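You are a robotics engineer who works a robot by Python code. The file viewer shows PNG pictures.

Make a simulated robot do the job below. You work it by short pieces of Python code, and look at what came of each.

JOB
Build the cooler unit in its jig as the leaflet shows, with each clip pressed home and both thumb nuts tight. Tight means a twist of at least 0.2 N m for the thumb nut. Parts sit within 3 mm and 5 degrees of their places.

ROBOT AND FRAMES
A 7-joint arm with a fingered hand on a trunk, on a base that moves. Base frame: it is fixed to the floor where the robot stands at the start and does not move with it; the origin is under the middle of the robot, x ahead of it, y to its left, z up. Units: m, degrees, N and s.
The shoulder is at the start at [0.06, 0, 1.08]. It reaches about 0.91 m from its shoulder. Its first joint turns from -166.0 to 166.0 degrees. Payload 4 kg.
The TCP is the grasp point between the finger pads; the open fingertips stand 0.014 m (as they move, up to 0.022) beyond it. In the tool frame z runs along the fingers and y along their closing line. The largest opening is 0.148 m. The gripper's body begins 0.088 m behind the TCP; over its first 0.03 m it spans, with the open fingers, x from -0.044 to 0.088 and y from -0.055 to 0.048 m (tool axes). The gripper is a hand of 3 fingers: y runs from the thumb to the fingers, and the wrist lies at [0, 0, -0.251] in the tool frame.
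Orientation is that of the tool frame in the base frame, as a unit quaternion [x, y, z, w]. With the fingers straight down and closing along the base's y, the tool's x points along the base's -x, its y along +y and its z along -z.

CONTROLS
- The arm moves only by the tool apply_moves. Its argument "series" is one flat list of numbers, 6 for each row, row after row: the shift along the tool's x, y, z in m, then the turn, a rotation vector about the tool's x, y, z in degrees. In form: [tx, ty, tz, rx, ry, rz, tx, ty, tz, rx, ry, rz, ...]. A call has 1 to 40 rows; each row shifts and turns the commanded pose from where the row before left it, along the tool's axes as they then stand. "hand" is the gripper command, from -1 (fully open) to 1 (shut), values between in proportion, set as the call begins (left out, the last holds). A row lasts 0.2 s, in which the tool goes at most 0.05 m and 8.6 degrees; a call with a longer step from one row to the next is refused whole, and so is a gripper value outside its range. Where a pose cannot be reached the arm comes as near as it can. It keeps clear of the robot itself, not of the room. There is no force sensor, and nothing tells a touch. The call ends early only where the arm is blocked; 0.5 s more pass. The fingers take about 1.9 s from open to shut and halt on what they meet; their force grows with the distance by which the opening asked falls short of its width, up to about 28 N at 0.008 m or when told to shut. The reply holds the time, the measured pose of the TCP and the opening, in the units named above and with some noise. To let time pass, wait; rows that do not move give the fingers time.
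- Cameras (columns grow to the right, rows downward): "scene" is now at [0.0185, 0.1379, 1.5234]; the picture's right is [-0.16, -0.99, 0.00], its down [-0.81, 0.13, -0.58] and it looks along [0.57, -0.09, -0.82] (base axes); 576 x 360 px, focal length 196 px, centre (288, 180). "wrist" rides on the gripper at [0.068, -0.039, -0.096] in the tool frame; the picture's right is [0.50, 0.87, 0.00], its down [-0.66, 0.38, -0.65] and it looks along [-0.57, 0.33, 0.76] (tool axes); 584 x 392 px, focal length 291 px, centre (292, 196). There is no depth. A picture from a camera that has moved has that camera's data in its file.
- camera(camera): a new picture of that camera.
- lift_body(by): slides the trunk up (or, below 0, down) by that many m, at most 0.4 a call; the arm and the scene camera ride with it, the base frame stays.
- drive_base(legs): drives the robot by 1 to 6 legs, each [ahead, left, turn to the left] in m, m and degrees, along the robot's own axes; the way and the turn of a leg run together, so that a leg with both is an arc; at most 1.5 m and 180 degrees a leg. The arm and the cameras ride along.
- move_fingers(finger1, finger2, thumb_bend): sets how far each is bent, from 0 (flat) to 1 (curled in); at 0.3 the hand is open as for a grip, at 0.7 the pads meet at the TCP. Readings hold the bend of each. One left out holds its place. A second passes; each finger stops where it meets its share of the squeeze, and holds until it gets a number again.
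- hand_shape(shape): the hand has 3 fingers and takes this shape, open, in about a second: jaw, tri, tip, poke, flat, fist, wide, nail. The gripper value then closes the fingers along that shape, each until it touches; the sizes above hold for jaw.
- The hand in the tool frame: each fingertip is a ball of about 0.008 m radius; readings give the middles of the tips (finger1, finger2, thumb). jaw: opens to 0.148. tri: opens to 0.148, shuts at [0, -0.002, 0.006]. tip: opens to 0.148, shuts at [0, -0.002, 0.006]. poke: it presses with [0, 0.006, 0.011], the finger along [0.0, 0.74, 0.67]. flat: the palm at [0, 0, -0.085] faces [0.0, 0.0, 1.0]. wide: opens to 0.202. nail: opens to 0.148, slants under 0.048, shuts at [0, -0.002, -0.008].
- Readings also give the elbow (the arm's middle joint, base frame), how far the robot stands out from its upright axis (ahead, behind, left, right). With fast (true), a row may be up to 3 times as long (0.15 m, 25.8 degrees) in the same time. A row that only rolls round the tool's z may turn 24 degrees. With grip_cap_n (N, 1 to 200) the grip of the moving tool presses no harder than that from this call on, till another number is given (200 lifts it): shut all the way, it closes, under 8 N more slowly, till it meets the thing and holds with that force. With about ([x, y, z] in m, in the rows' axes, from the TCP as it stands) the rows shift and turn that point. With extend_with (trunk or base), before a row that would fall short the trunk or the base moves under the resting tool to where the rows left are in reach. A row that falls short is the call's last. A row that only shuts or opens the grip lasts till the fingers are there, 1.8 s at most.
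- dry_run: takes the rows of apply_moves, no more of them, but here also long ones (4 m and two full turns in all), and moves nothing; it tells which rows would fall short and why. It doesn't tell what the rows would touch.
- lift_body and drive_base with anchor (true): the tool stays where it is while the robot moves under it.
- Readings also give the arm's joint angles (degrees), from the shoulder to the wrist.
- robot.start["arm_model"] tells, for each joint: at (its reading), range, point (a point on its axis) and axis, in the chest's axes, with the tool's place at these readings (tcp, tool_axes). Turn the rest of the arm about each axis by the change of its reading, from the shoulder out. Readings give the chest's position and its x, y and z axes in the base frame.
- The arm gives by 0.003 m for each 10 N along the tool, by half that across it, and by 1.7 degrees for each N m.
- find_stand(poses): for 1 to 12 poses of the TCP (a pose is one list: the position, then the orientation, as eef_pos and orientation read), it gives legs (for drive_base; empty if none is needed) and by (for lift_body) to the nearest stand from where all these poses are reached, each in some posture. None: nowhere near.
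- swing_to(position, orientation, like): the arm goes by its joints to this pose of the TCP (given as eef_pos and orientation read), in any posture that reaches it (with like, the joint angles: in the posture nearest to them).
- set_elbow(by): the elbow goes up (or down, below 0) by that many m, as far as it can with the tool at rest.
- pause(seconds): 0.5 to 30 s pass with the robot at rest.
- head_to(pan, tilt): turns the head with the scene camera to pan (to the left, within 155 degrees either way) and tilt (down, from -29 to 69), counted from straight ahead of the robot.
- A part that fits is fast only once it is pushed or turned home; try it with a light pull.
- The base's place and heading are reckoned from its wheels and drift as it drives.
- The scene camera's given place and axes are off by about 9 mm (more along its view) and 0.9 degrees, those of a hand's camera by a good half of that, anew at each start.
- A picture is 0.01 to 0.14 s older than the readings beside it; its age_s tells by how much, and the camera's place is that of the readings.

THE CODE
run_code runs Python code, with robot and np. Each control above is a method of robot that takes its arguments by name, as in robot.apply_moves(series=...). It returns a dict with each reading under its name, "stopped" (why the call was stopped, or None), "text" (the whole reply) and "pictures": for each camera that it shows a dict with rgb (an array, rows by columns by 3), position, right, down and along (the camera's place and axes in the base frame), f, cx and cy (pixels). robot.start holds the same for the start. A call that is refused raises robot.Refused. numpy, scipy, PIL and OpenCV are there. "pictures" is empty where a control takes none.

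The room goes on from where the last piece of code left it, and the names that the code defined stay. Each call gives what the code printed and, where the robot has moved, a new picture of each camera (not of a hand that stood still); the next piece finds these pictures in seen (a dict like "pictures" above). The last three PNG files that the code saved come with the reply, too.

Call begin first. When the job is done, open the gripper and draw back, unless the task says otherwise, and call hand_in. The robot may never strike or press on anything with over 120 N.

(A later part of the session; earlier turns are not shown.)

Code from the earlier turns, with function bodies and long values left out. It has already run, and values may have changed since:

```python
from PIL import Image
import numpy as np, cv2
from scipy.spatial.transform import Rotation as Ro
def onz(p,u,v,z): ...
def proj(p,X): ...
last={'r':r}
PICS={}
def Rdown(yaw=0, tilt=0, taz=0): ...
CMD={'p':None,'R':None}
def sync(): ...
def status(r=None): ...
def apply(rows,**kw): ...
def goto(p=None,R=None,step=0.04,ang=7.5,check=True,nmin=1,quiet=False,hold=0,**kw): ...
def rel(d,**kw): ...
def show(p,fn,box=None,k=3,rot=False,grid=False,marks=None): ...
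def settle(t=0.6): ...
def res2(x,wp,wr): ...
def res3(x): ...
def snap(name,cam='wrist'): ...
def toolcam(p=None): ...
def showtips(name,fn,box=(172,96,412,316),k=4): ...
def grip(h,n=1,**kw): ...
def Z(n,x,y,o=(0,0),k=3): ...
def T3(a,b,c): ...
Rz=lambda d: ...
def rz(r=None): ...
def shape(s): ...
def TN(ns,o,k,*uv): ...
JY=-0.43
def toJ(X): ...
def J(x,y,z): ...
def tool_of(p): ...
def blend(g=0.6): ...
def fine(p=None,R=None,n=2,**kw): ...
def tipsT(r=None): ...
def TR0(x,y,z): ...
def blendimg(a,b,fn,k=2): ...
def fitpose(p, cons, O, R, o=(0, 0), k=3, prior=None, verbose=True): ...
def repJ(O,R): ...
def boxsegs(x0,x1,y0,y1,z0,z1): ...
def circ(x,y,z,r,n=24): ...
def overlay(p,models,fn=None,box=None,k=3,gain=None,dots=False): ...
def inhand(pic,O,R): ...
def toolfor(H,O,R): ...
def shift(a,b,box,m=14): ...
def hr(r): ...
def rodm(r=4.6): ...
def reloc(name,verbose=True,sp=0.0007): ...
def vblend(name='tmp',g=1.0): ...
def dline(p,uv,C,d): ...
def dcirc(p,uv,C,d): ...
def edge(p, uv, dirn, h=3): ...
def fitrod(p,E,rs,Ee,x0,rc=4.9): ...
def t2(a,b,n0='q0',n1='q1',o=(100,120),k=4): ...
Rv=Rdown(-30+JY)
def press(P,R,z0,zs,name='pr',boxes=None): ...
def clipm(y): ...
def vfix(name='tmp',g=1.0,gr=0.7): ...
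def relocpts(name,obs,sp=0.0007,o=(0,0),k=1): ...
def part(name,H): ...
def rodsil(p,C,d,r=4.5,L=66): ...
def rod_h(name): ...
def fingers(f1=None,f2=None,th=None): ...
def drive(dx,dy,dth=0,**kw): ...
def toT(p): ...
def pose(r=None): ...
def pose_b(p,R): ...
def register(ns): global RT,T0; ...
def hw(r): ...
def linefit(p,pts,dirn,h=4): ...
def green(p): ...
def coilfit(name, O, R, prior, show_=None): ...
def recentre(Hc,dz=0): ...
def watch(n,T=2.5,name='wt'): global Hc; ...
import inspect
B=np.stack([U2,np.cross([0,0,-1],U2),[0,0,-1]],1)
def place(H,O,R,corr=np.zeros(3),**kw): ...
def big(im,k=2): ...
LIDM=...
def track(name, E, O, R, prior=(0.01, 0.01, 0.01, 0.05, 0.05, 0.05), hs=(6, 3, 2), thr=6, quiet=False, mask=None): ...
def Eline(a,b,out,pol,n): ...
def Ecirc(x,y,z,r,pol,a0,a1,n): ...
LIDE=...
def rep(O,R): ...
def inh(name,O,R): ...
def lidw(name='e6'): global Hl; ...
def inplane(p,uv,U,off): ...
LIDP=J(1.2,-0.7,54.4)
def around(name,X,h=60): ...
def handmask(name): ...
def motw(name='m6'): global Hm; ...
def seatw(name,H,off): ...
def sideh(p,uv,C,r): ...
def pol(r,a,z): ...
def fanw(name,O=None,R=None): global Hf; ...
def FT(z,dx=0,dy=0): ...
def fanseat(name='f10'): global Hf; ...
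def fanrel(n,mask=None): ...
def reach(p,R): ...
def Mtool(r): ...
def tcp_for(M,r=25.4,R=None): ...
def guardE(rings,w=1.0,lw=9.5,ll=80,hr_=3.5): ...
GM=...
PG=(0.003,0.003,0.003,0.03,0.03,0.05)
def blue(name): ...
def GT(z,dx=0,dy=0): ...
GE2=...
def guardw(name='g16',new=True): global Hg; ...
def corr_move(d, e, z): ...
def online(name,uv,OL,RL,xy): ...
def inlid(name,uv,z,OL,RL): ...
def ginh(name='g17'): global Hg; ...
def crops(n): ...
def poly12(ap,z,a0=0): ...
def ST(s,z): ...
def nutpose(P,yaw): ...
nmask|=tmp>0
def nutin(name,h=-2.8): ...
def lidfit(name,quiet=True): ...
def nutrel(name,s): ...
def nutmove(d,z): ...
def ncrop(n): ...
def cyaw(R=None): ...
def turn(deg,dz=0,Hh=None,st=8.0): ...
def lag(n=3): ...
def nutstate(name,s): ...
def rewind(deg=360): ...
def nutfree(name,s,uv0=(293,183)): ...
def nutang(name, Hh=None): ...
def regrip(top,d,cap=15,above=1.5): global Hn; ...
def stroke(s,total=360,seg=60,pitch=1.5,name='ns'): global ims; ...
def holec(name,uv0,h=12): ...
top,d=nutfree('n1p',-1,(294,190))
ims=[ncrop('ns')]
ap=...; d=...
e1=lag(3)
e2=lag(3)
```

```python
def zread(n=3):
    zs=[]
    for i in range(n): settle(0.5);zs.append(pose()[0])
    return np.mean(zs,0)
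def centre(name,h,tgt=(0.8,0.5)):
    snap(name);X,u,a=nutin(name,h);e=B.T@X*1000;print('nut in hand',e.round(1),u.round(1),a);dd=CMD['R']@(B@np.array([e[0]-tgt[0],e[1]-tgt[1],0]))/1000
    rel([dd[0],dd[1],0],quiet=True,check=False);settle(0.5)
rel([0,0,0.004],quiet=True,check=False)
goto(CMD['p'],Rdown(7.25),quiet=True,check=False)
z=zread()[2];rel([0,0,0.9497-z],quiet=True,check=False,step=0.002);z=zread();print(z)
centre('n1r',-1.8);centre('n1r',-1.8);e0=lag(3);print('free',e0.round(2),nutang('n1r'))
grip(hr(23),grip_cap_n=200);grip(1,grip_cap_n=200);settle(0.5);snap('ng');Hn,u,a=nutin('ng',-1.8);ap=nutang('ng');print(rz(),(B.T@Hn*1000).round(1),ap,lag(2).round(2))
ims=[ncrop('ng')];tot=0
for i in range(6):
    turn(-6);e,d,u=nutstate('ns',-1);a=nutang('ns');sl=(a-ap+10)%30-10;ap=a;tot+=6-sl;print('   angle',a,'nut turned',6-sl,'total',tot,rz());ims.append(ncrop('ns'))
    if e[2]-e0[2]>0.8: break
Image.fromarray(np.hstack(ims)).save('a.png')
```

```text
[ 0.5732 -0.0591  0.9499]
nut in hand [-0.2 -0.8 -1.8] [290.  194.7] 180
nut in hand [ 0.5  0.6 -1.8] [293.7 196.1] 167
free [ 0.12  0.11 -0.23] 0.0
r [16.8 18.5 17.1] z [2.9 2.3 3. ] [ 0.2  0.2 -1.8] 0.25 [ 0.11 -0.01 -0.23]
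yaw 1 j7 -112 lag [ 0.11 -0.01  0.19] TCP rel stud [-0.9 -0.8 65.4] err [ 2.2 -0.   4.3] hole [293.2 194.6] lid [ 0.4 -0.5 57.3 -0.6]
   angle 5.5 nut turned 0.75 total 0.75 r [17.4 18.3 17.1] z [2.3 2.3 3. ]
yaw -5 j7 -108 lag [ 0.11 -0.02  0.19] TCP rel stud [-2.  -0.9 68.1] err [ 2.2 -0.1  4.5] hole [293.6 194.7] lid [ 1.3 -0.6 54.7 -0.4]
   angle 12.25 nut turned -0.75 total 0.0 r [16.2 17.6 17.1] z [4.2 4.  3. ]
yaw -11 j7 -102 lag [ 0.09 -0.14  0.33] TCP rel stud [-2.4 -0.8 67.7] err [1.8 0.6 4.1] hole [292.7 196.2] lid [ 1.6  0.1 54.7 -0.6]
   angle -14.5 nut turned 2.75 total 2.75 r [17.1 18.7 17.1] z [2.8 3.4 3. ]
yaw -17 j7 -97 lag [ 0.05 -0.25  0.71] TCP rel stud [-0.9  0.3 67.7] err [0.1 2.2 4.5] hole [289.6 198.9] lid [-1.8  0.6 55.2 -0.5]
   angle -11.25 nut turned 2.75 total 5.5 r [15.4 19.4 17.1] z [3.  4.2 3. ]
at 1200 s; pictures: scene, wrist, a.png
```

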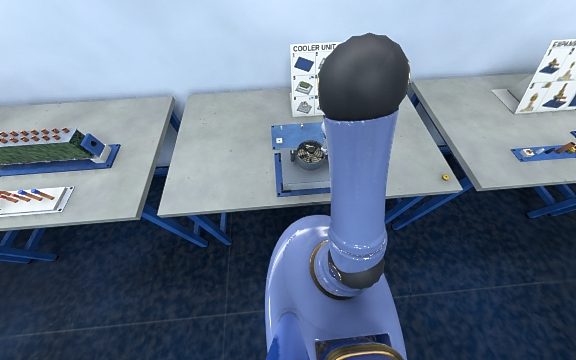

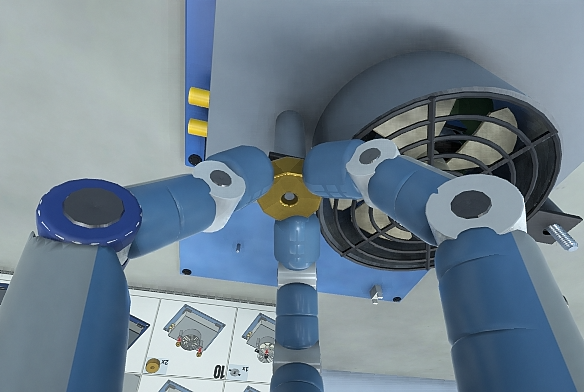

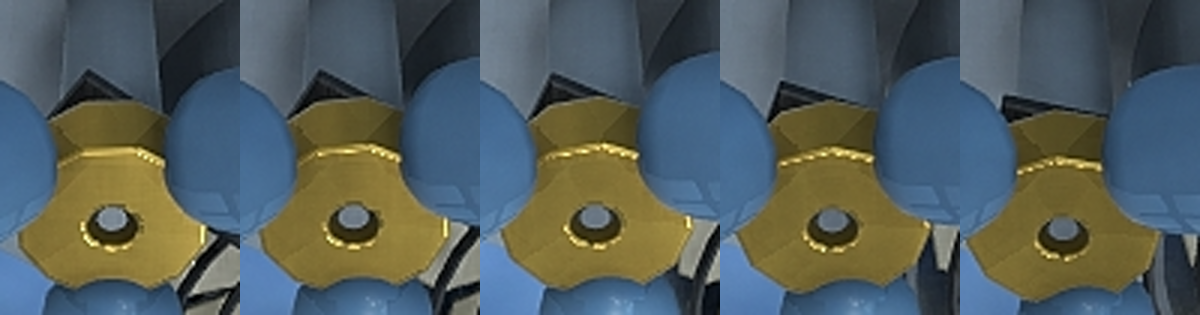

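```python
ims=[ncrop('ns')]
print('now',lag(3).round(2))
for i in range(2):
    turn(-5);e,d,u=nutstate('ns',-1);a=nutang('ns');sl=(a-ap+10)%30-10;ap=a;tot+=5-sl;print('   angle',a,'nut turned',5-sl,'total',tot,rz());ims.append(ncrop('ns'))
    if e[2]-e0[2]>1.1: break
e1=lag(3);print('loaded',e1.round(2))
grip(hr(27),grip_cap_n=200);e2=lag(3);print('free',e2.round(2),'torque about %.2f Nm'%((e1[2]-e2[2])/1.7));snap('n1s');a=nutang('n1s');print('nut azimuth mod 30',(cyaw()+a)%30,'before',7.25-0.23);ims.append(ncrop('n1s'));status()
Image.fromarray(np.hstack(ims)).save('a.png')
```

```text
now [ 0.08 -0.14  0.71]
yaw -22 j7 -92 lag [-0.22 -0.29  0.67] TCP rel stud [-3.7 -6.4 67.4] err [ 2.2 -2.6  3.8] hole [282.6 209.3] lid [ 2.4  2.3 54.8  0.1]
   angle -11.0 nut turned 4.75 total 10.25 r [15.7 14.3 13.2] z [-8.1 -2.2  1.5]
yaw -27 j7 -87 lag [-0.49 -0.3   0.15] TCP rel stud [-5.4 -8.7 71.6] err [ 0.9 -5.8  8.1] hole [293.5 196.5] lid [ 3.1  1.5 54.9 -0.1]
   angle -11.0 nut turned 5.0 total 15.25 r [ 6.6 11.1  9.3] z [-2.7  1.4  5. ]
loaded [-0.49 -0.42 -0.08]
free [-0.11  0.04  0.03] torque about -0.07 Nm
nut azimuth mod 30 23.999999999999993 before 7.02
t 1209 p [ 0.5722 -0.0574  0.9502] z-axis [-0.001 -0.002 -1.   ] yaw -26.7 grip 0.0394 bend [0.6, 0.59, 0.59] | err mm [1.5 2.6 3.8] deg [-0.1  0.   0. ]
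at 1209 s; pictures: scene, wrist, a.png
```

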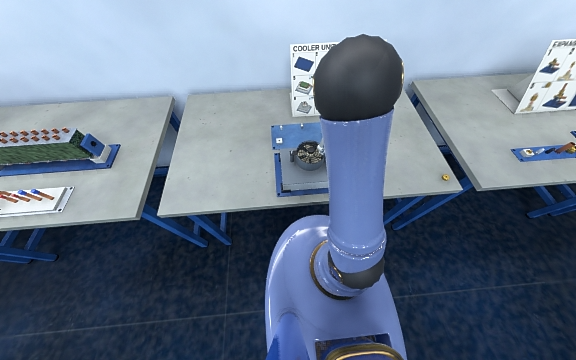

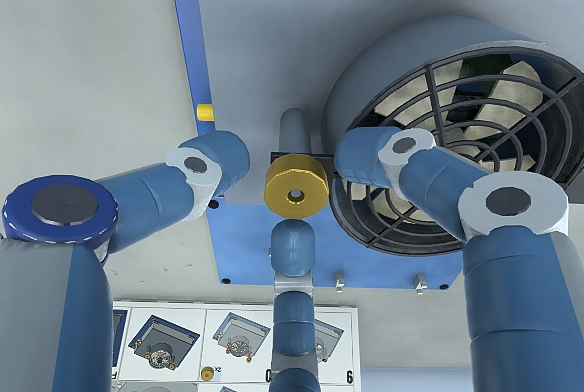

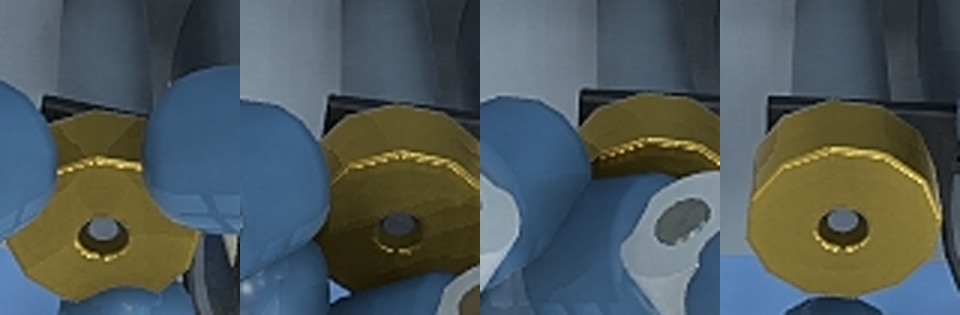

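```python
rel([0,0,0.03],step=0.008,quiet=True,check=False)
sync();q,Q=pose();print(q,CMD['p']);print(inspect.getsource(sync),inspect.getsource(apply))
grip(hr(70))
goto(J(5,0,175),Rv);settle(0.8);snap('n1t');reloc('n1t')
OL,RL=track('n1t',LIDE[:56],LIDP,Rz(JY),prior=(0.003,0.003,0.002,0.01,0.01,0.01));repJ(OL,RL)
O,R=track('n1t',GE2,GT(50),Rz(JY+90),prior=PG,hs=(3,2));print((RL.T@(O-OL)*1000).round(1),np.degrees(Ro.from_matrix(RL.T@R@Rz(-90)).as_rotvec()).round(2))
overlay('n1t',[(GM,O,R),(LIDM,OL,RL)],'b.png',dots=True,k=3,box=(100,0,480,260));
```

```text
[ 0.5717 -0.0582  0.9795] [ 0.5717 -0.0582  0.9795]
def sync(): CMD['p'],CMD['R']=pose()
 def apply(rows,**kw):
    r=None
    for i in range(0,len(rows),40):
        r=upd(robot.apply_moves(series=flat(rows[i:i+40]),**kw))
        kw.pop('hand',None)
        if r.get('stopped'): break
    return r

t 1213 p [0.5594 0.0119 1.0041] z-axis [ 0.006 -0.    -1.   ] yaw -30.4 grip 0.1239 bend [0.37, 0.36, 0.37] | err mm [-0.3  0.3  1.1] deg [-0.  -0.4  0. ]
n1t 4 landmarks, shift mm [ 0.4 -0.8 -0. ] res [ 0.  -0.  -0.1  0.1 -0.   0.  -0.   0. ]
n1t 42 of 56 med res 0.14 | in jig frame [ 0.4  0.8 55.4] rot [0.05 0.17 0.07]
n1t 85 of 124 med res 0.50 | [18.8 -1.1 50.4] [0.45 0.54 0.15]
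at 1213 s; pictures: scene, wrist, b.png
```

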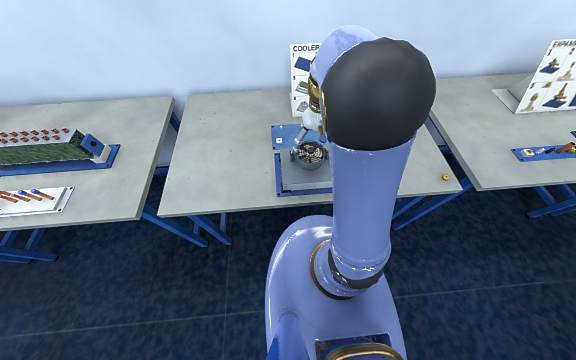

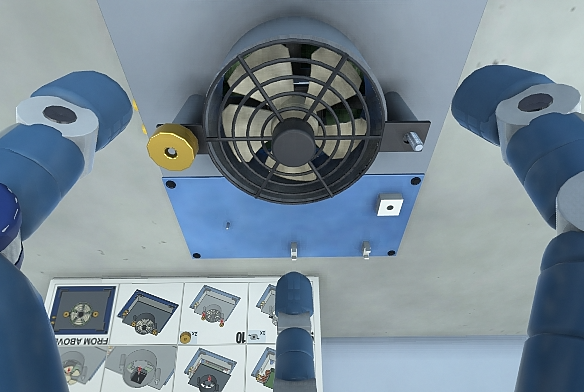

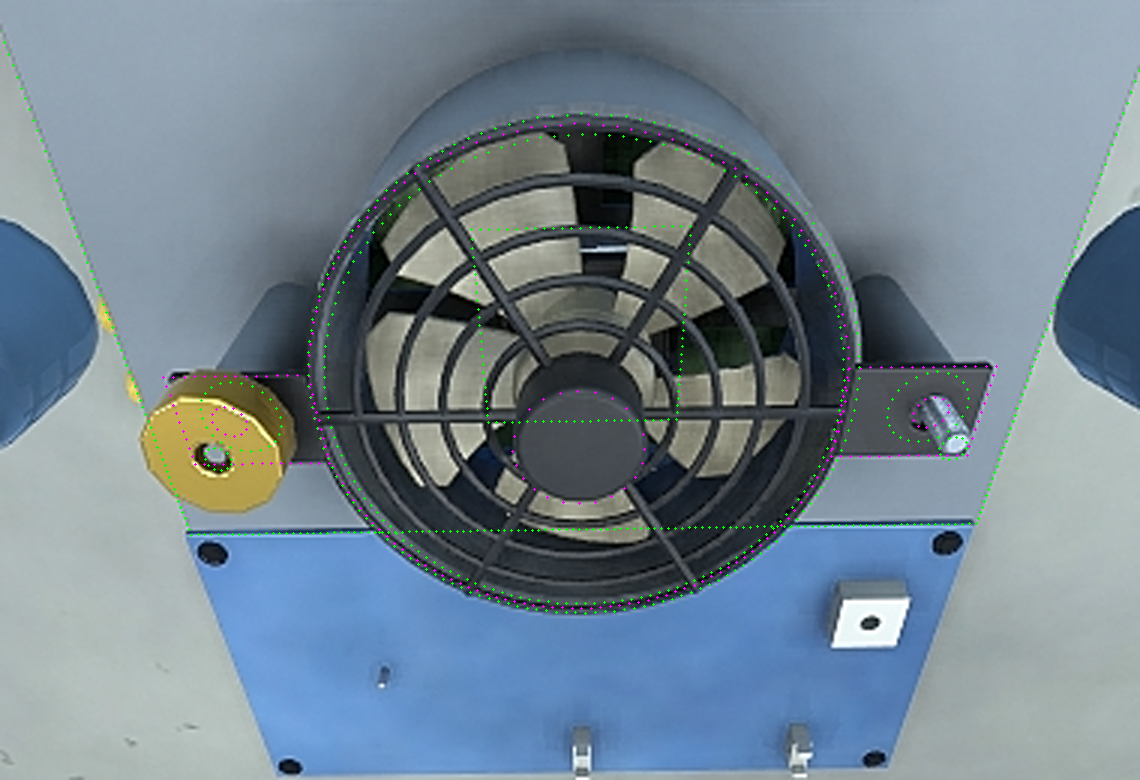

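```python
grip(hr(30),grip_cap_n=15)
N2=onz(PICS['n1c'],150,389,0.835);print(N2)
goto([0.55,-0.25,1.0],Rdown(-60),quiet=True)
goto([0.47,-0.5,0.97],Rdown(-60),quiet=True)
goto(N2+[0,0,0.05],Rdown(-60));settle(0.8);snap('n2a');print(last['r']['joint angles'])
def yellow(name,near,rad=60):
    im=PICS[name]['rgb'].astype(float);m=((im[...,0]+im[...,1])/2-im[...,2])/(im.mean(2)+30)>0.3
    yy,xx=np.nonzero(m);k=np.hypot(xx-near[0],yy-near[1])<rad;return np.array([xx[k].mean(),yy[k].mean()])
c=yellow('n2a',proj(PICS['n2a'],N2));u,a=holec('n2a',c+[0,5],9);N2=onz(PICS['n2a'],*u,0.8345);N2[2]=0.835;print(c,u,a,N2)
goto(N2+[0,0,0.02],Rdown(-60),step=0.01,quiet=True);settle(0.6);snap('n2b');u,a=holec('n2b',proj(PICS['n2b'],N2),11);X=onz(PICS['n2b'],*u,0.8345);t,Q=tool_of('n2b');print(u,a,X,((X-t)*1000).round(1))
show('n2b','a.png',box=(230,100,350,220),k=7,grid=10)
```

```text
[ 0.4725 -0.5276  0.835 ]
t 1220 p [ 0.4741 -0.5296  0.8858] z-axis [-0.     0.003 -1.   ] yaw -60.0 grip 0.0439 bend [0.58, 0.58, 0.58] | err mm [ 1.6 -2.   0.8] deg [0.2 0.  0. ]
[41.0, 60.7, -40.3, 61.2, 37.1, 69.7, -108.3]
[273.4288 126.6105] [273.6918 131.3151] 146 [ 0.4677 -0.5372  0.835 ]
[295.5258 163.9645] 155 [ 0.4677 -0.5362  0.8345] [ -0.4   2.2 -21.6]
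at 1223 s; pictures: scene, wrist, a.png
```

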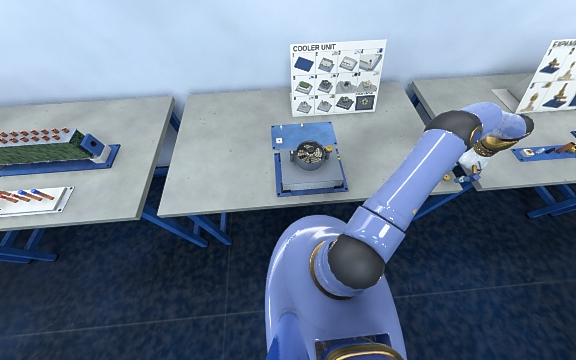

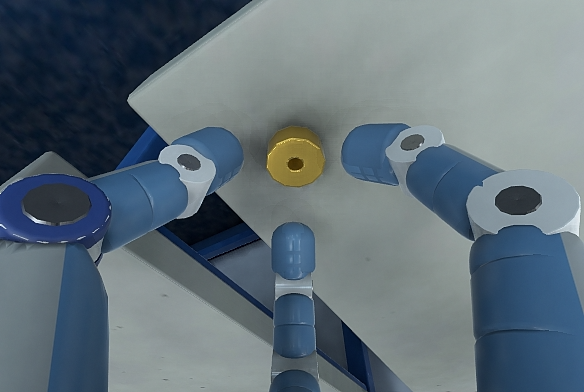

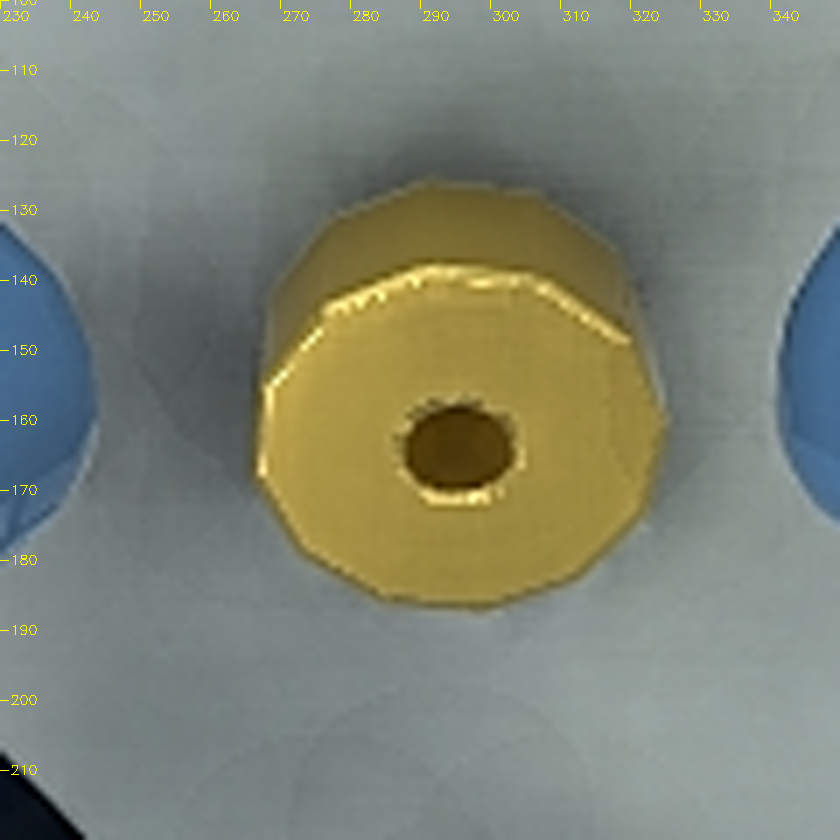

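```python
hn=(X-t);goto(CMD['p']+[hn[0],hn[1],0.835+0.0025-t[2]],Rdown(-68),step=0.004,check=False);settle(0.5);snap('n2c')
t,Q=tool_of('n2c');h=(0.835-t[2])*1000;print(h,nutang('n2c'));centre('n2c',h,(0.5,0.3))
grip(hr(24),grip_cap_n=15);grip(hr(9),grip_cap_n=15);settle(0.5);snap('n2d');print(rz())
h2=(0.835-zread(2)[2])*1000;print(h2)
rel([0,0,0.02],step=0.004,quiet=True);settle(0.6);snap('n2e');print(rz())
for n in ('n2d','n2e'):
    Hn,u,a=nutin(n,h2);print((B.T@Hn*1000).round(1),u,a,nutang(n))
Image.fromarray(np.hstack([ncrop(n) for n in ('n2c','n2d','n2e')])).save('a.png')
```

```text
t 1224 p [ 0.4681 -0.5359  0.8368] z-axis [ 0.  0. -1.] yaw -67.8 grip 0.0439 bend [0.58, 0.58, 0.58] | err mm [ 0.8 -0.9  0.4] deg [0.  0.  0.2]
-1.9178165282106585 -0.25
nut in hand [-1.3 -0.2 -1.9] [291.5 192.4] 175
r [17.9 17.8 18.1] z [5.5 6.1 4.7]
-1.6000000000002679
r [17.9 17.8 18.1] z [5.5 6.1 4.7]
[ 0.4 -0.  -1.6] [291.953  196.2459] 181 0.25
[ 0.4 -0.1 -1.6] [291.7938 196.161 ] 177 0.0
at 1232 s; pictures: scene, wrist, a.png
```

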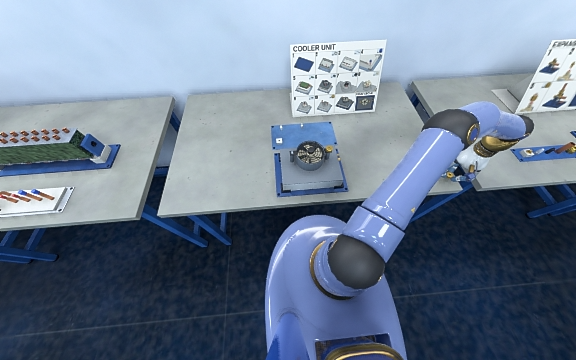

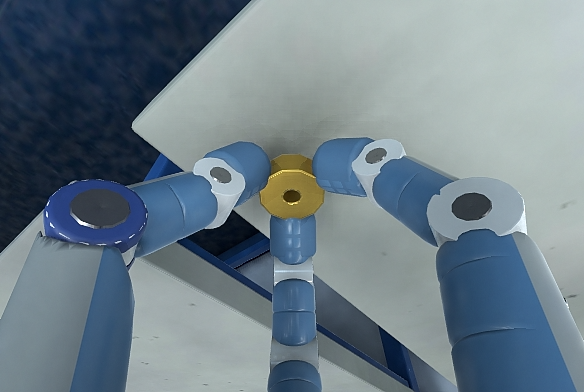

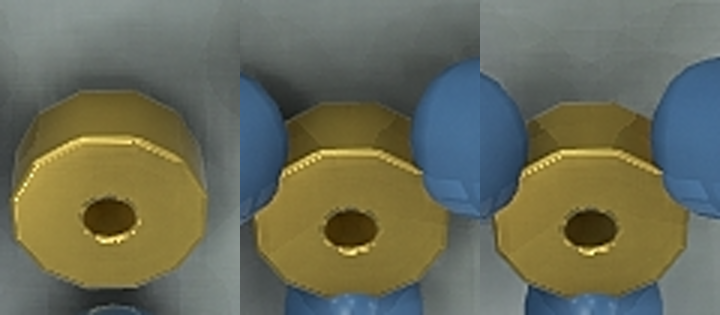

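```python
rel([0,0,0.15],step=0.03,quiet=True)
goto([0.57,-0.2,1.03],Rdown(0),quiet=True)
goto(*nutpose(ST(1,135),60),quiet=True)
goto(*nutpose(ST(1,108),60),step=0.01);settle(0.8);snap('n2f');print(last['r']['joint angles'])
Hn,u,a=nutin('n2f',-2.0);print((B.T@Hn*1000).round(1),u,a)
OL,RL=lidfit('n2f',False);repJ(OL,RL);d=nutrel('n2f',1)
overlay('n2f',[(LIDM,OL,RL)],'b.png',k=2,dots=True);show('n2f','a.png',box=(260,100,330,160),k=12,grid=5)
```

```text
t 1239 p [0.5766 0.0794 0.9934] z-axis [-0.     0.006 -1.   ] yaw 59.8 grip 0.0220 bend [0.65, 0.65, 0.64] | err mm [ 0.3 -1.6  1.4] deg [ 0.4  0.  -0.2]
[-27.0, 16.3, -17.6, 108.3, 6.2, 56.1, -143.4]
[ 0.9  0.  -2. ] [292.0707 196.5707] 198
n2f 24 of 120 med res 0.10 | in jig frame [ 1.4 -0.2 58.6] rot [0.03 0.   0.05]
n2f nut top rel. stud [  0.6  -1.2 104.9] hole px [292.1 196.6] 198 lid [ 1.4 -0.2 58.6] tool err [ 0.9 -1.9  1.5]
at 1240 s; pictures: scene, wrist, b.png, a.png
```

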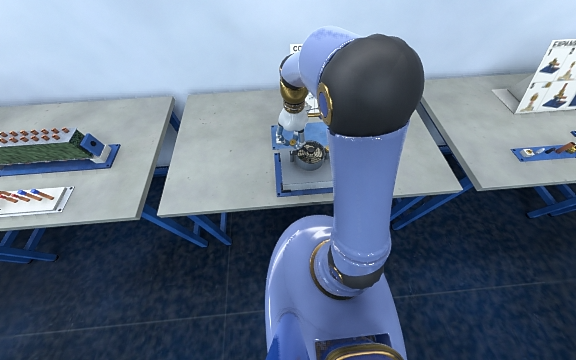

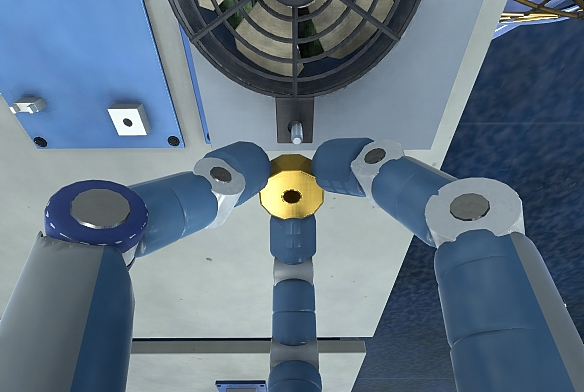

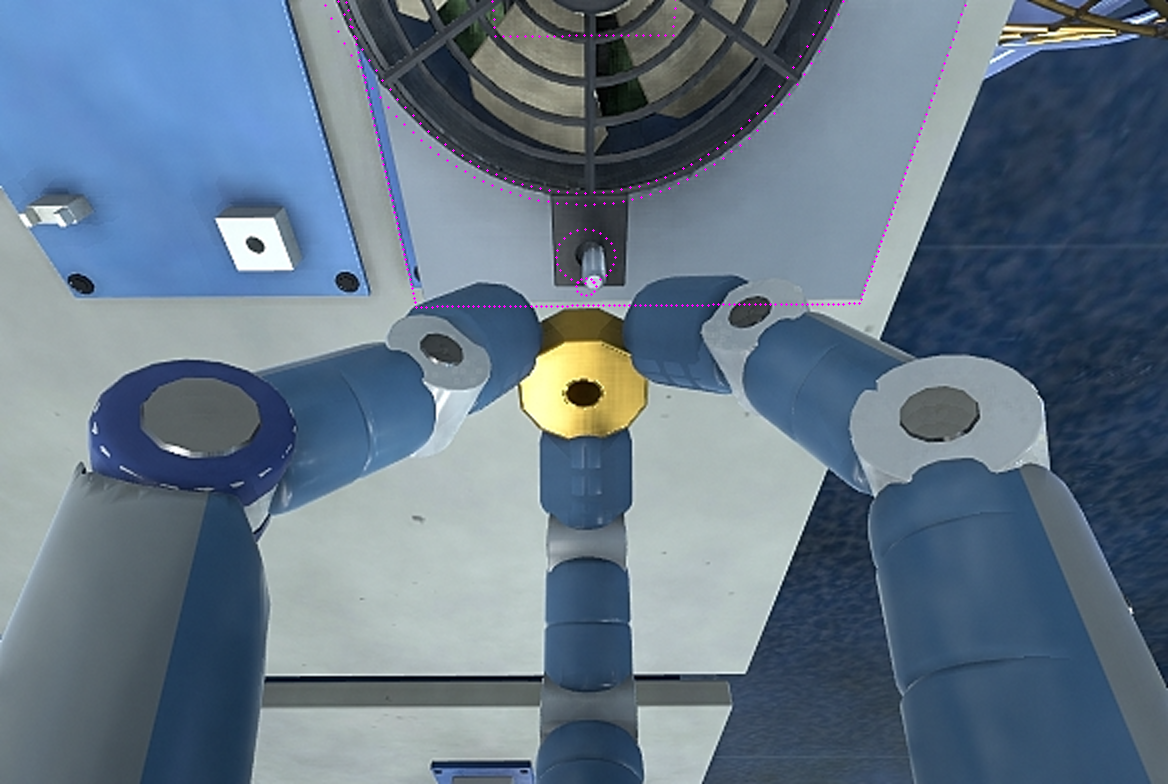

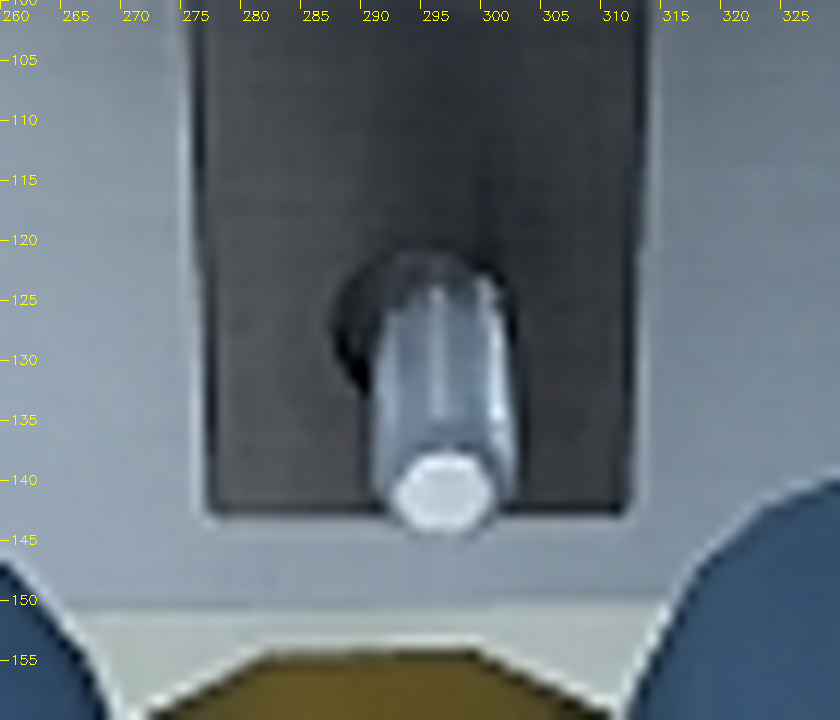

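```python
def gfit(name,quiet=True): return track(name,GE2,GT(50.4,-0.6,0),Rz(JY+90),prior=(0.003,0.003,0.001,0.003,0.003,0.01),hs=(4,3,2),mask=nmask,quiet=quiet)
OG,RG=gfit('n2f',False);print(toJ(OG),np.degrees(Ro.from_matrix(Rz(JY+90).T@RG).as_rotvec()).round(2))
S=onz(PICS['n2f'],296.9,141.0,0.9452);print('stud',toJ(S));SG=inlid('n2f',(296.9,141.0),12.3,OG,RG);print('stud in guard frame',SG.round(1),toJ(OG+RG@SG/1000))
def nutrel2(name):
    OG,RG=gfit(name);t,Q=tool_of(name);Hh,u,a=nutin(name,-2.0);S=OG+RG@SG/1000
    d=Rz(JY).T@(t+Q@Hn-S)*1000+[0,0,62.5];print(name,'nut top rel. stud',d.round(1),'hole px',u.round(1),a,'stud',toJ(S),'tool err',((t-CMD['p'])*1000).round(1));return d
d=nutrel2('n2f')
nutmove(d,98);settle(0.6);snap('n2g');d=nutrel2('n2g');show('n2g','a.png',box=(260,110,330,170),k=12,grid=5)
nutmove(d,81);settle(0.6);snap('n2h');d=nutrel2('n2h');overlay('n2h',[(GM,*gfit('n2h'))],'b.png',k=3,dots=True,box=(130,0,450,230));
```

```text
n2f 29 of 124 med res 0.38 | [ 20.4  -1.9 106.2] [ 0.08 -0.93  0.18]
stud [ 19.3  70.4 117.2]
stud in guard frame [71.1  0.8 12.3] [ 19.4  69.  119.6]
n2f nut top rel. stud [  2.6  -0.4 106.3] hole px [292.1 196.6] 198 stud [ 19.4  69.  119.6] tool err [ 0.9 -1.9  1.5]
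n2g nut top rel. stud [ 0.1  0.9 95.7] hole px [291.4 196.7] 209 stud [ 19.6  68.3 121.7] tool err [ 1.1 -1.7  1.2]
n2h nut top rel. stud [-0.2  0.1 84.1] hole px [291.3 196.4] 206 stud [ 18.7  69.6 118.3] tool err [-0.  -0.4  0.9]
at 1243 s; pictures: scene, wrist, a.png, b.png
```

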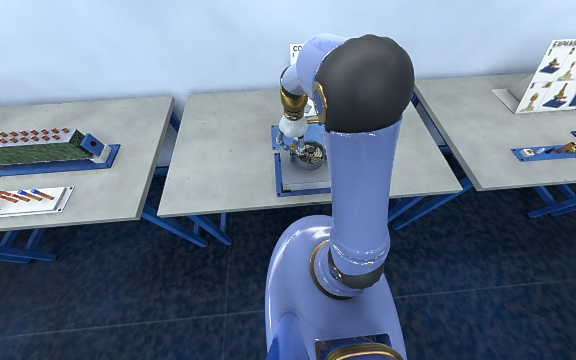

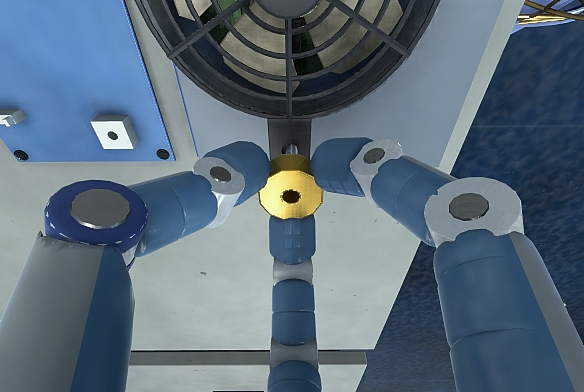

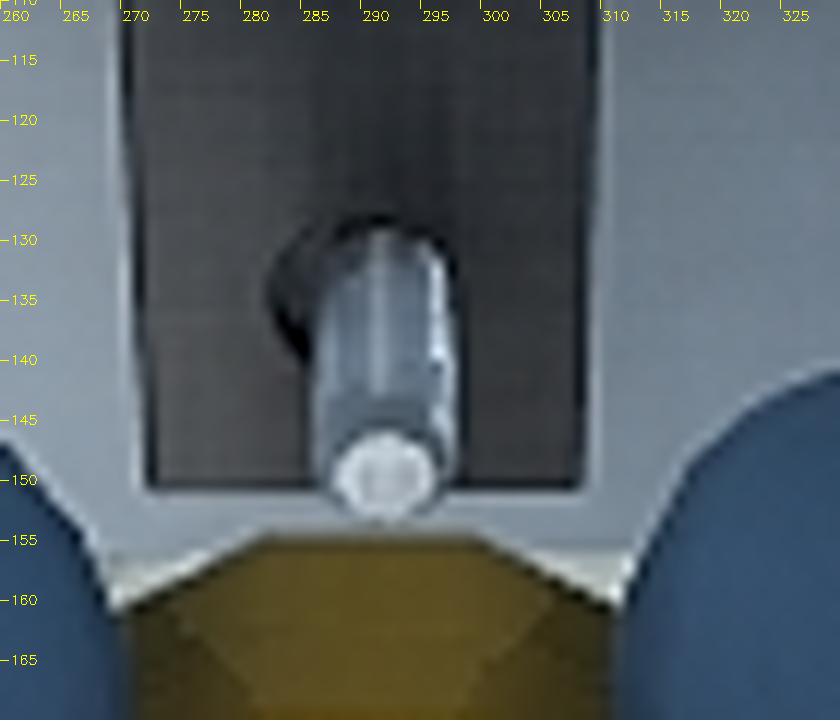

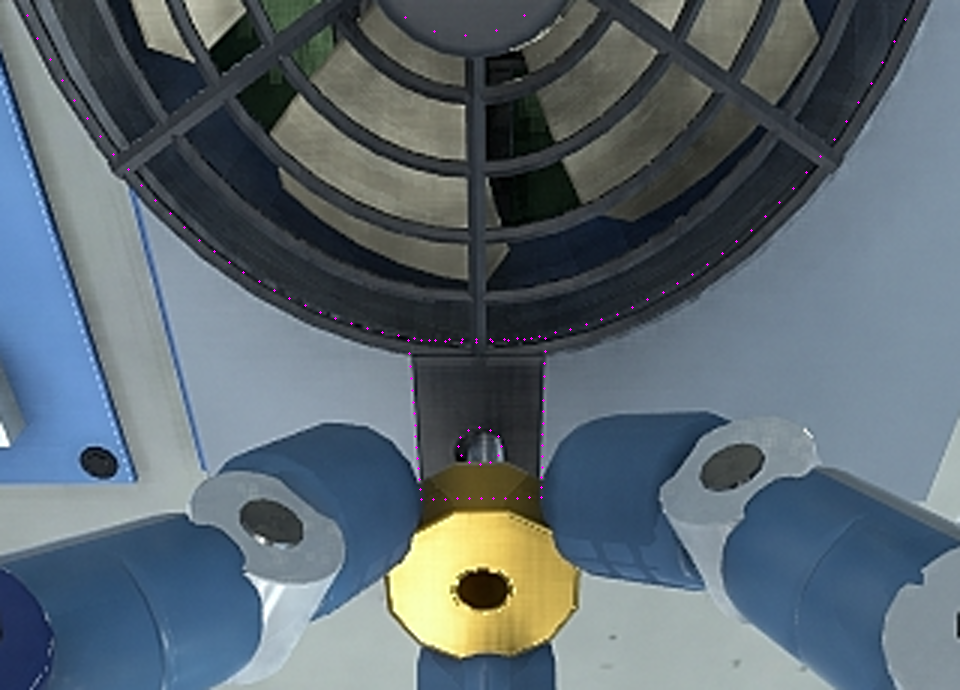

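```python
for n,tip,foot in (('n2f',(296.9,141.0),(294.6,120.7)),('n2g',(292.0,149.7),(290.2,127.7)),('n2h',None,None)):
    t,Q=tool_of(n);C=t+Q@nutin(n,-2.0)[0]
    if tip: print(n,'stud',toJ(onz(PICS[n],*tip,0.9452)),'hole edge',toJ(onz(PICS[n],*foot,0.9322)),end=' ')
    print('nut',toJ(C))
show('n2h','a.png',box=(260,105,330,165),k=12,grid=5)
```

```text
n2f stud [ 19.3  70.4 117.2] hole edge [ 20.4  65.5 104.2] nut [ 22.   68.6 163.5]
n2g stud [ 19.7  70.9 117.2] hole edge [ 20.5  65.8 104.2] nut [ 19.9  69.2 154.9]
nut [ 18.7  69.6 139.9]
at 1243 s; pictures: a.png
```

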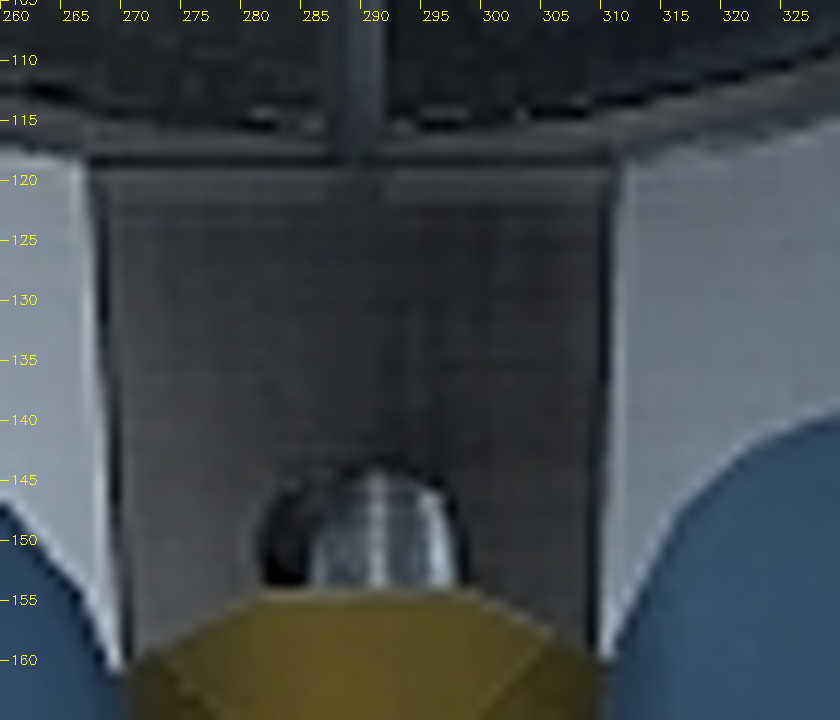

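```python
he=toJ(onz(PICS['n2h'],290.0,143.0,0.9322));Sx=toJ(onz(PICS['n2h'],291.8,150,0.9322));print(he,Sx)
tgt=np.array([Sx[0],he[1]+5.0-0.2]);t,Q=tool_of('n2h');C=toJ(t+Q@nutin('n2h',-2.0)[0]);print(tgt,C)
rel(np.r_[(tgt-C[:2])/1000,-0.004],quiet=True,check=False,step=0.002);settle(0.5)
ims=[]
def nz(name):
    snap(name);t,Q=tool_of(name);X,u,a=nutin(name,-2.0);C=toJ(t+Q@X);print('nut',C,'top over lid %.1f'%(C[2]-54.7),'hole',u.round(1),'err',((t-CMD['p'])*1000).round(1));ims.append(ncrop(name));return C[2]-54.7,u,(t-CMD['p'])[2]*1000
z,u0,e0=nz('n2i')
for i in range(9):
    rel([0,0,-0.002 if z>73 else -0.0012],step=0.002,quiet=True,check=False);settle(0.5);z,u,e=nz('n2i')
    if u[1]-u0[1]>1.8 or z<68: print('stops');break
k=len(ims);Image.fromarray(np.vstack([np.hstack((ims+[ims[0]*0]*6)[i:i+6]) for i in range(0,k,6)])).save('a.png')
```

```text
[ 19.3  66.4 104.2] [ 18.5  70.3 104.2]
[18.5 71.2] [ 18.7  69.6 139.9]
nut [ 19.2  69.6 136.2] top over lid 81.5 hole [291.4 196.5] err [ 0.7 -2.   1.2]
nut [ 18.2  70.8 134.7] top over lid 80.0 hole [291.4 197.2] err [-0.3 -1.2  1.7]
nut [ 19.7  70.4 133.3] top over lid 78.6 hole [291.3 197.1] err [ 1.2 -1.4  2.3]
nut [ 19.6  71.6 131. ] top over lid 76.3 hole [291.1 196.9] err [ 0.9 -0.2  2. ]
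nut [ 18.6  71.1 129.2] top over lid 74.5 hole [292.1 198.4] err [ 0.4 -1.5  2.2]
stops
at 1249 s; pictures: scene, wrist, a.png
```

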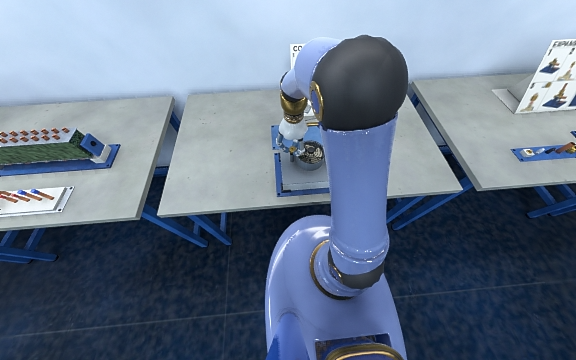

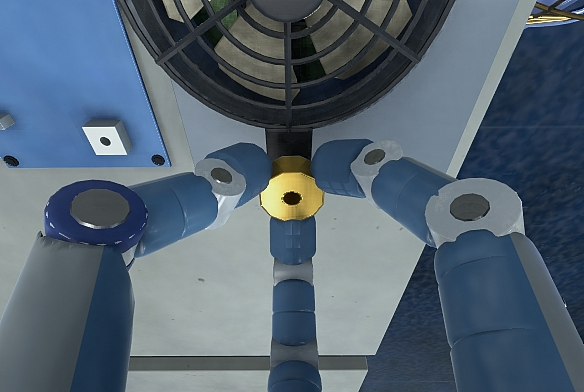

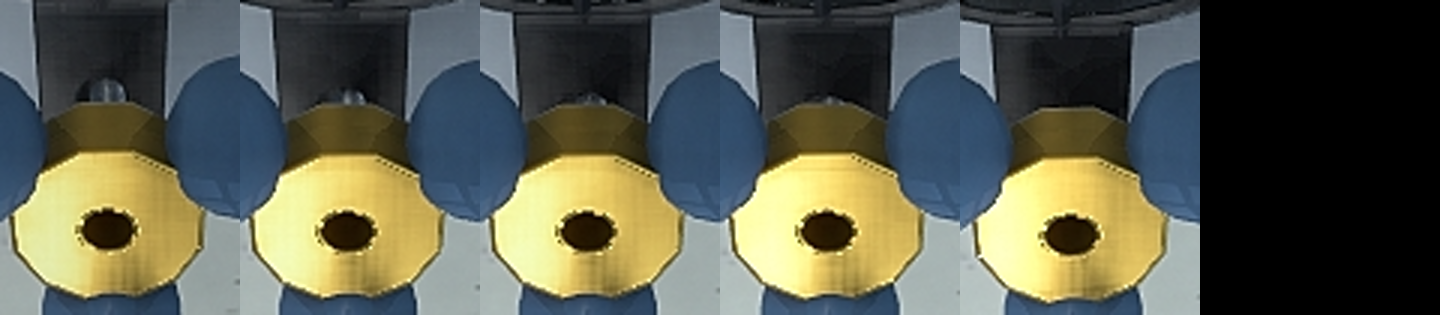

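```python
ims=[]
rel([-0.0002,0.0007,0],quiet=True,check=False);settle(0.5);z,u0,e0=nz('n2i')
for i in range(7):
    rel([0,0,-0.0013],step=0.002,quiet=True,check=False);settle(0.5);z,u,e=nz('n2i')
    if u[1]-u0[1]>1.8 or z<68: print('stops');break
k=len(ims);Image.fromarray(np.vstack([np.hstack((ims+[ims[0]*0]*6)[i:i+6]) for i in range(0,k,6)])).save('a.png')
```

```text
nut [ 18.9  70.9 129. ] top over lid 74.3 hole [291.3 197.7] err [ 0.6 -2.   2. ]
nut [ 19.   70.9 127.7] top over lid 73.0 hole [291.4 197.2] err [ 0.8 -1.7  2. ]
nut [ 19.   71.2 125.8] top over lid 71.1 hole [291.4 197.1] err [ 0.7 -1.4  1.4]
nut [ 19.5  71.1 125.3] top over lid 70.6 hole [291.6 197.2] err [ 1.3 -1.5  2.2]
nut [ 19.5  71.5 123.5] top over lid 68.8 hole [291.2 197.9] err [ 1.1 -1.5  1.7]
nut [ 19.2  71.7 123. ] top over lid 68.3 hole [292.3 199. ] err [ 1.3 -1.9  2.5]
nut [ 19.   72.3 122.8] top over lid 68.1 hole [292.2 199.5] err [ 1.  -1.6  3.6]
stops
at 1256 s; pictures: scene, wrist, a.png
```

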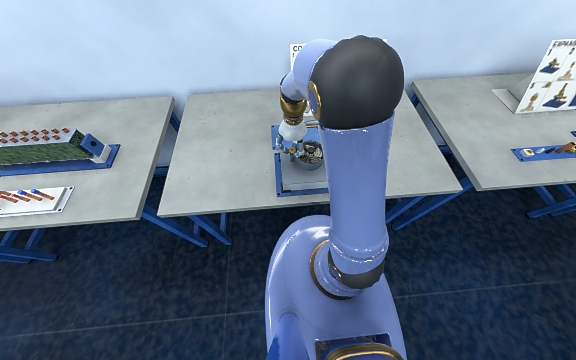

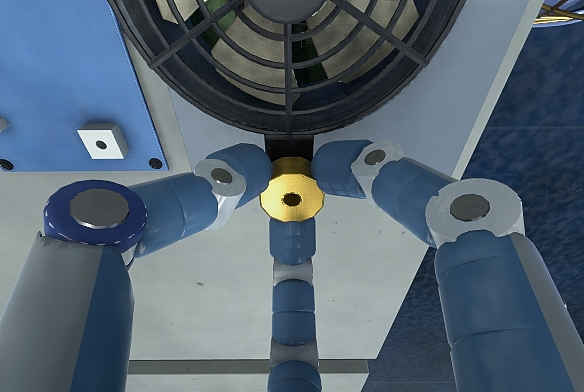

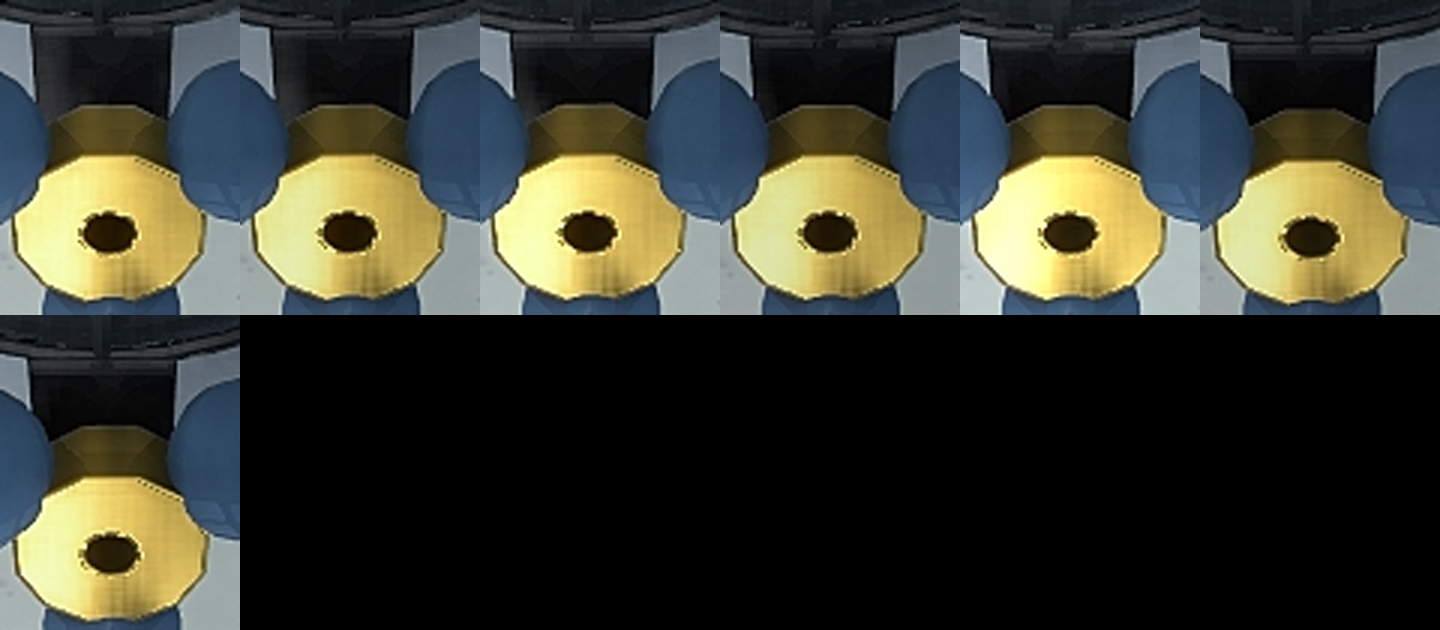

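```python
def nutstate2(name):
    e=lag(1);snap(name);t,Q=tool_of(name);u,a=holec(name,(293,196),11);an=nutang(name)
    print('yaw %.0f j7 %.0f'%(cyaw(),last['r']['joint angles'][6]),'lag',e.round(2),'TCP',toJ(t)-[0,0,54.7],'hole',u.round(1),'angle',an);return e,u,an
def stroke2(total=330,seg=55,pitch=1.0,a0=0):
    global ims
    done=0
    while done<total-1:
        turn(-seg,-pitch/1000*seg/360);done+=seg;e,u,an=nutstate2('ns');ims.append(ncrop('ns'))
        if e[2]>0.6 or abs((an-a0+15)%30-15)>4: print('torque after',done);return done,True
    return done,False
def regrip2(top,above=2.0,cap=15):
    global Hn
    z=toJ(zread(2))[2]-54.7;rel([0,0,(top+above-z)/1000],quiet=True,check=False,step=0.003);settle(0.5)
    centre('ng',-above,(0.6,0.2))
    grip(hr(23),grip_cap_n=cap);grip(hr(9),grip_cap_n=cap);settle(0.5);snap('ng');Hn,u,a=nutin('ng',-above);an=nutang('ng');print('gripped',rz(),(B.T@Hn*1000).round(1),'angle',an,'TCP',toJ(zread(1))-[0,0,54.7]);return an
def sheet(fn='a.png',w=7):
    k=len(ims);Image.fromarray(np.vstack([np.hstack((ims+[ims[0]*0]*w)[i:i+w]) for i in range(0,k,w)])).save(fn)
Hn=nutin('n2i',-1.0)[0];print(B.T@Hn*1000)
ims=[ncrop('n2i')];done,tq=stroke2()
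if not tq:
    rewind(330);a0=regrip2(68.1);ims.append(ncrop('ng'));done,tq=stroke2(a0=a0)
sheet()
```

```text
[ 1.5837  0.0279 -1.    ]
yaw 5 j7 -93 lag [ 0.22 -0.14 -0.07] TCP [18.  69.5 68.9] hole [292. 200.] angle 0.25
yaw -50 j7 -43 lag [ 0.14 -0.63 -0.27] TCP [18.7 71.5 69.1] hole [292.3 200.2] angle -1.75
yaw -105 j7 5 lag [ 0.13 -0.45  0.02] TCP [19.  71.7 69.7] hole [293.2 200. ] angle 0.5
yaw -160 j7 52 lag [-0.1  -0.35 -0.08] TCP [19.1 72.4 68.4] hole [292.6 200.4] angle 0.25
yaw 145 j7 98 lag [-0.15 -0.31  0.08] TCP [18.9 72.4 68.3] hole [292.8 199.6] angle 1.75
yaw 90 j7 146 lag [-0.11 -0.23 -0.03] TCP [19.9 70.6 69.6] hole [292.5 199.6] angle -0.75
nut in hand [ 0.   0.7 -2. ] [293.8 194.8] 218
gripped r [17.  18.7 17.1] z [5.5 6.3 6.4] [ 1.2  0.6 -2. ] angle -0.25 TCP [19.3 70.2 70.2]
yaw 5 j7 -93 lag [-0.15 -0.33  0.04] TCP [18.1 69.8 70.6] hole [293.5 196.6] angle 3.5
yaw -50 j7 -43 lag [ 0.1  -0.48 -0.02] TCP [17.  70.4 70.5] hole [293.7 196.2] angle 0.0
yaw -105 j7 5 lag [ 0.01 -0.26 -0.14] TCP [17.2 71.6 71. ] hole [294.2 195.3] angle 2.0
yaw -160 j7 52 lag [-0.11 -0.   -0.08] TCP [19.6 71.3 71.5] hole [293.9 195.1] angle 0.25
yaw 145 j7 98 lag [ 0.1  -0.05 -0.16] TCP [19.7 69.7 71.7] hole [292.5 195.3] angle 1.75
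yaw 90 j7 146 lag [ 0.07 -0.09 -0.35] TCP [20.1 69.1 71. ] hole [293.3 195.1] angle 0.0
at 1297 s; pictures: scene, wrist, a.png
```

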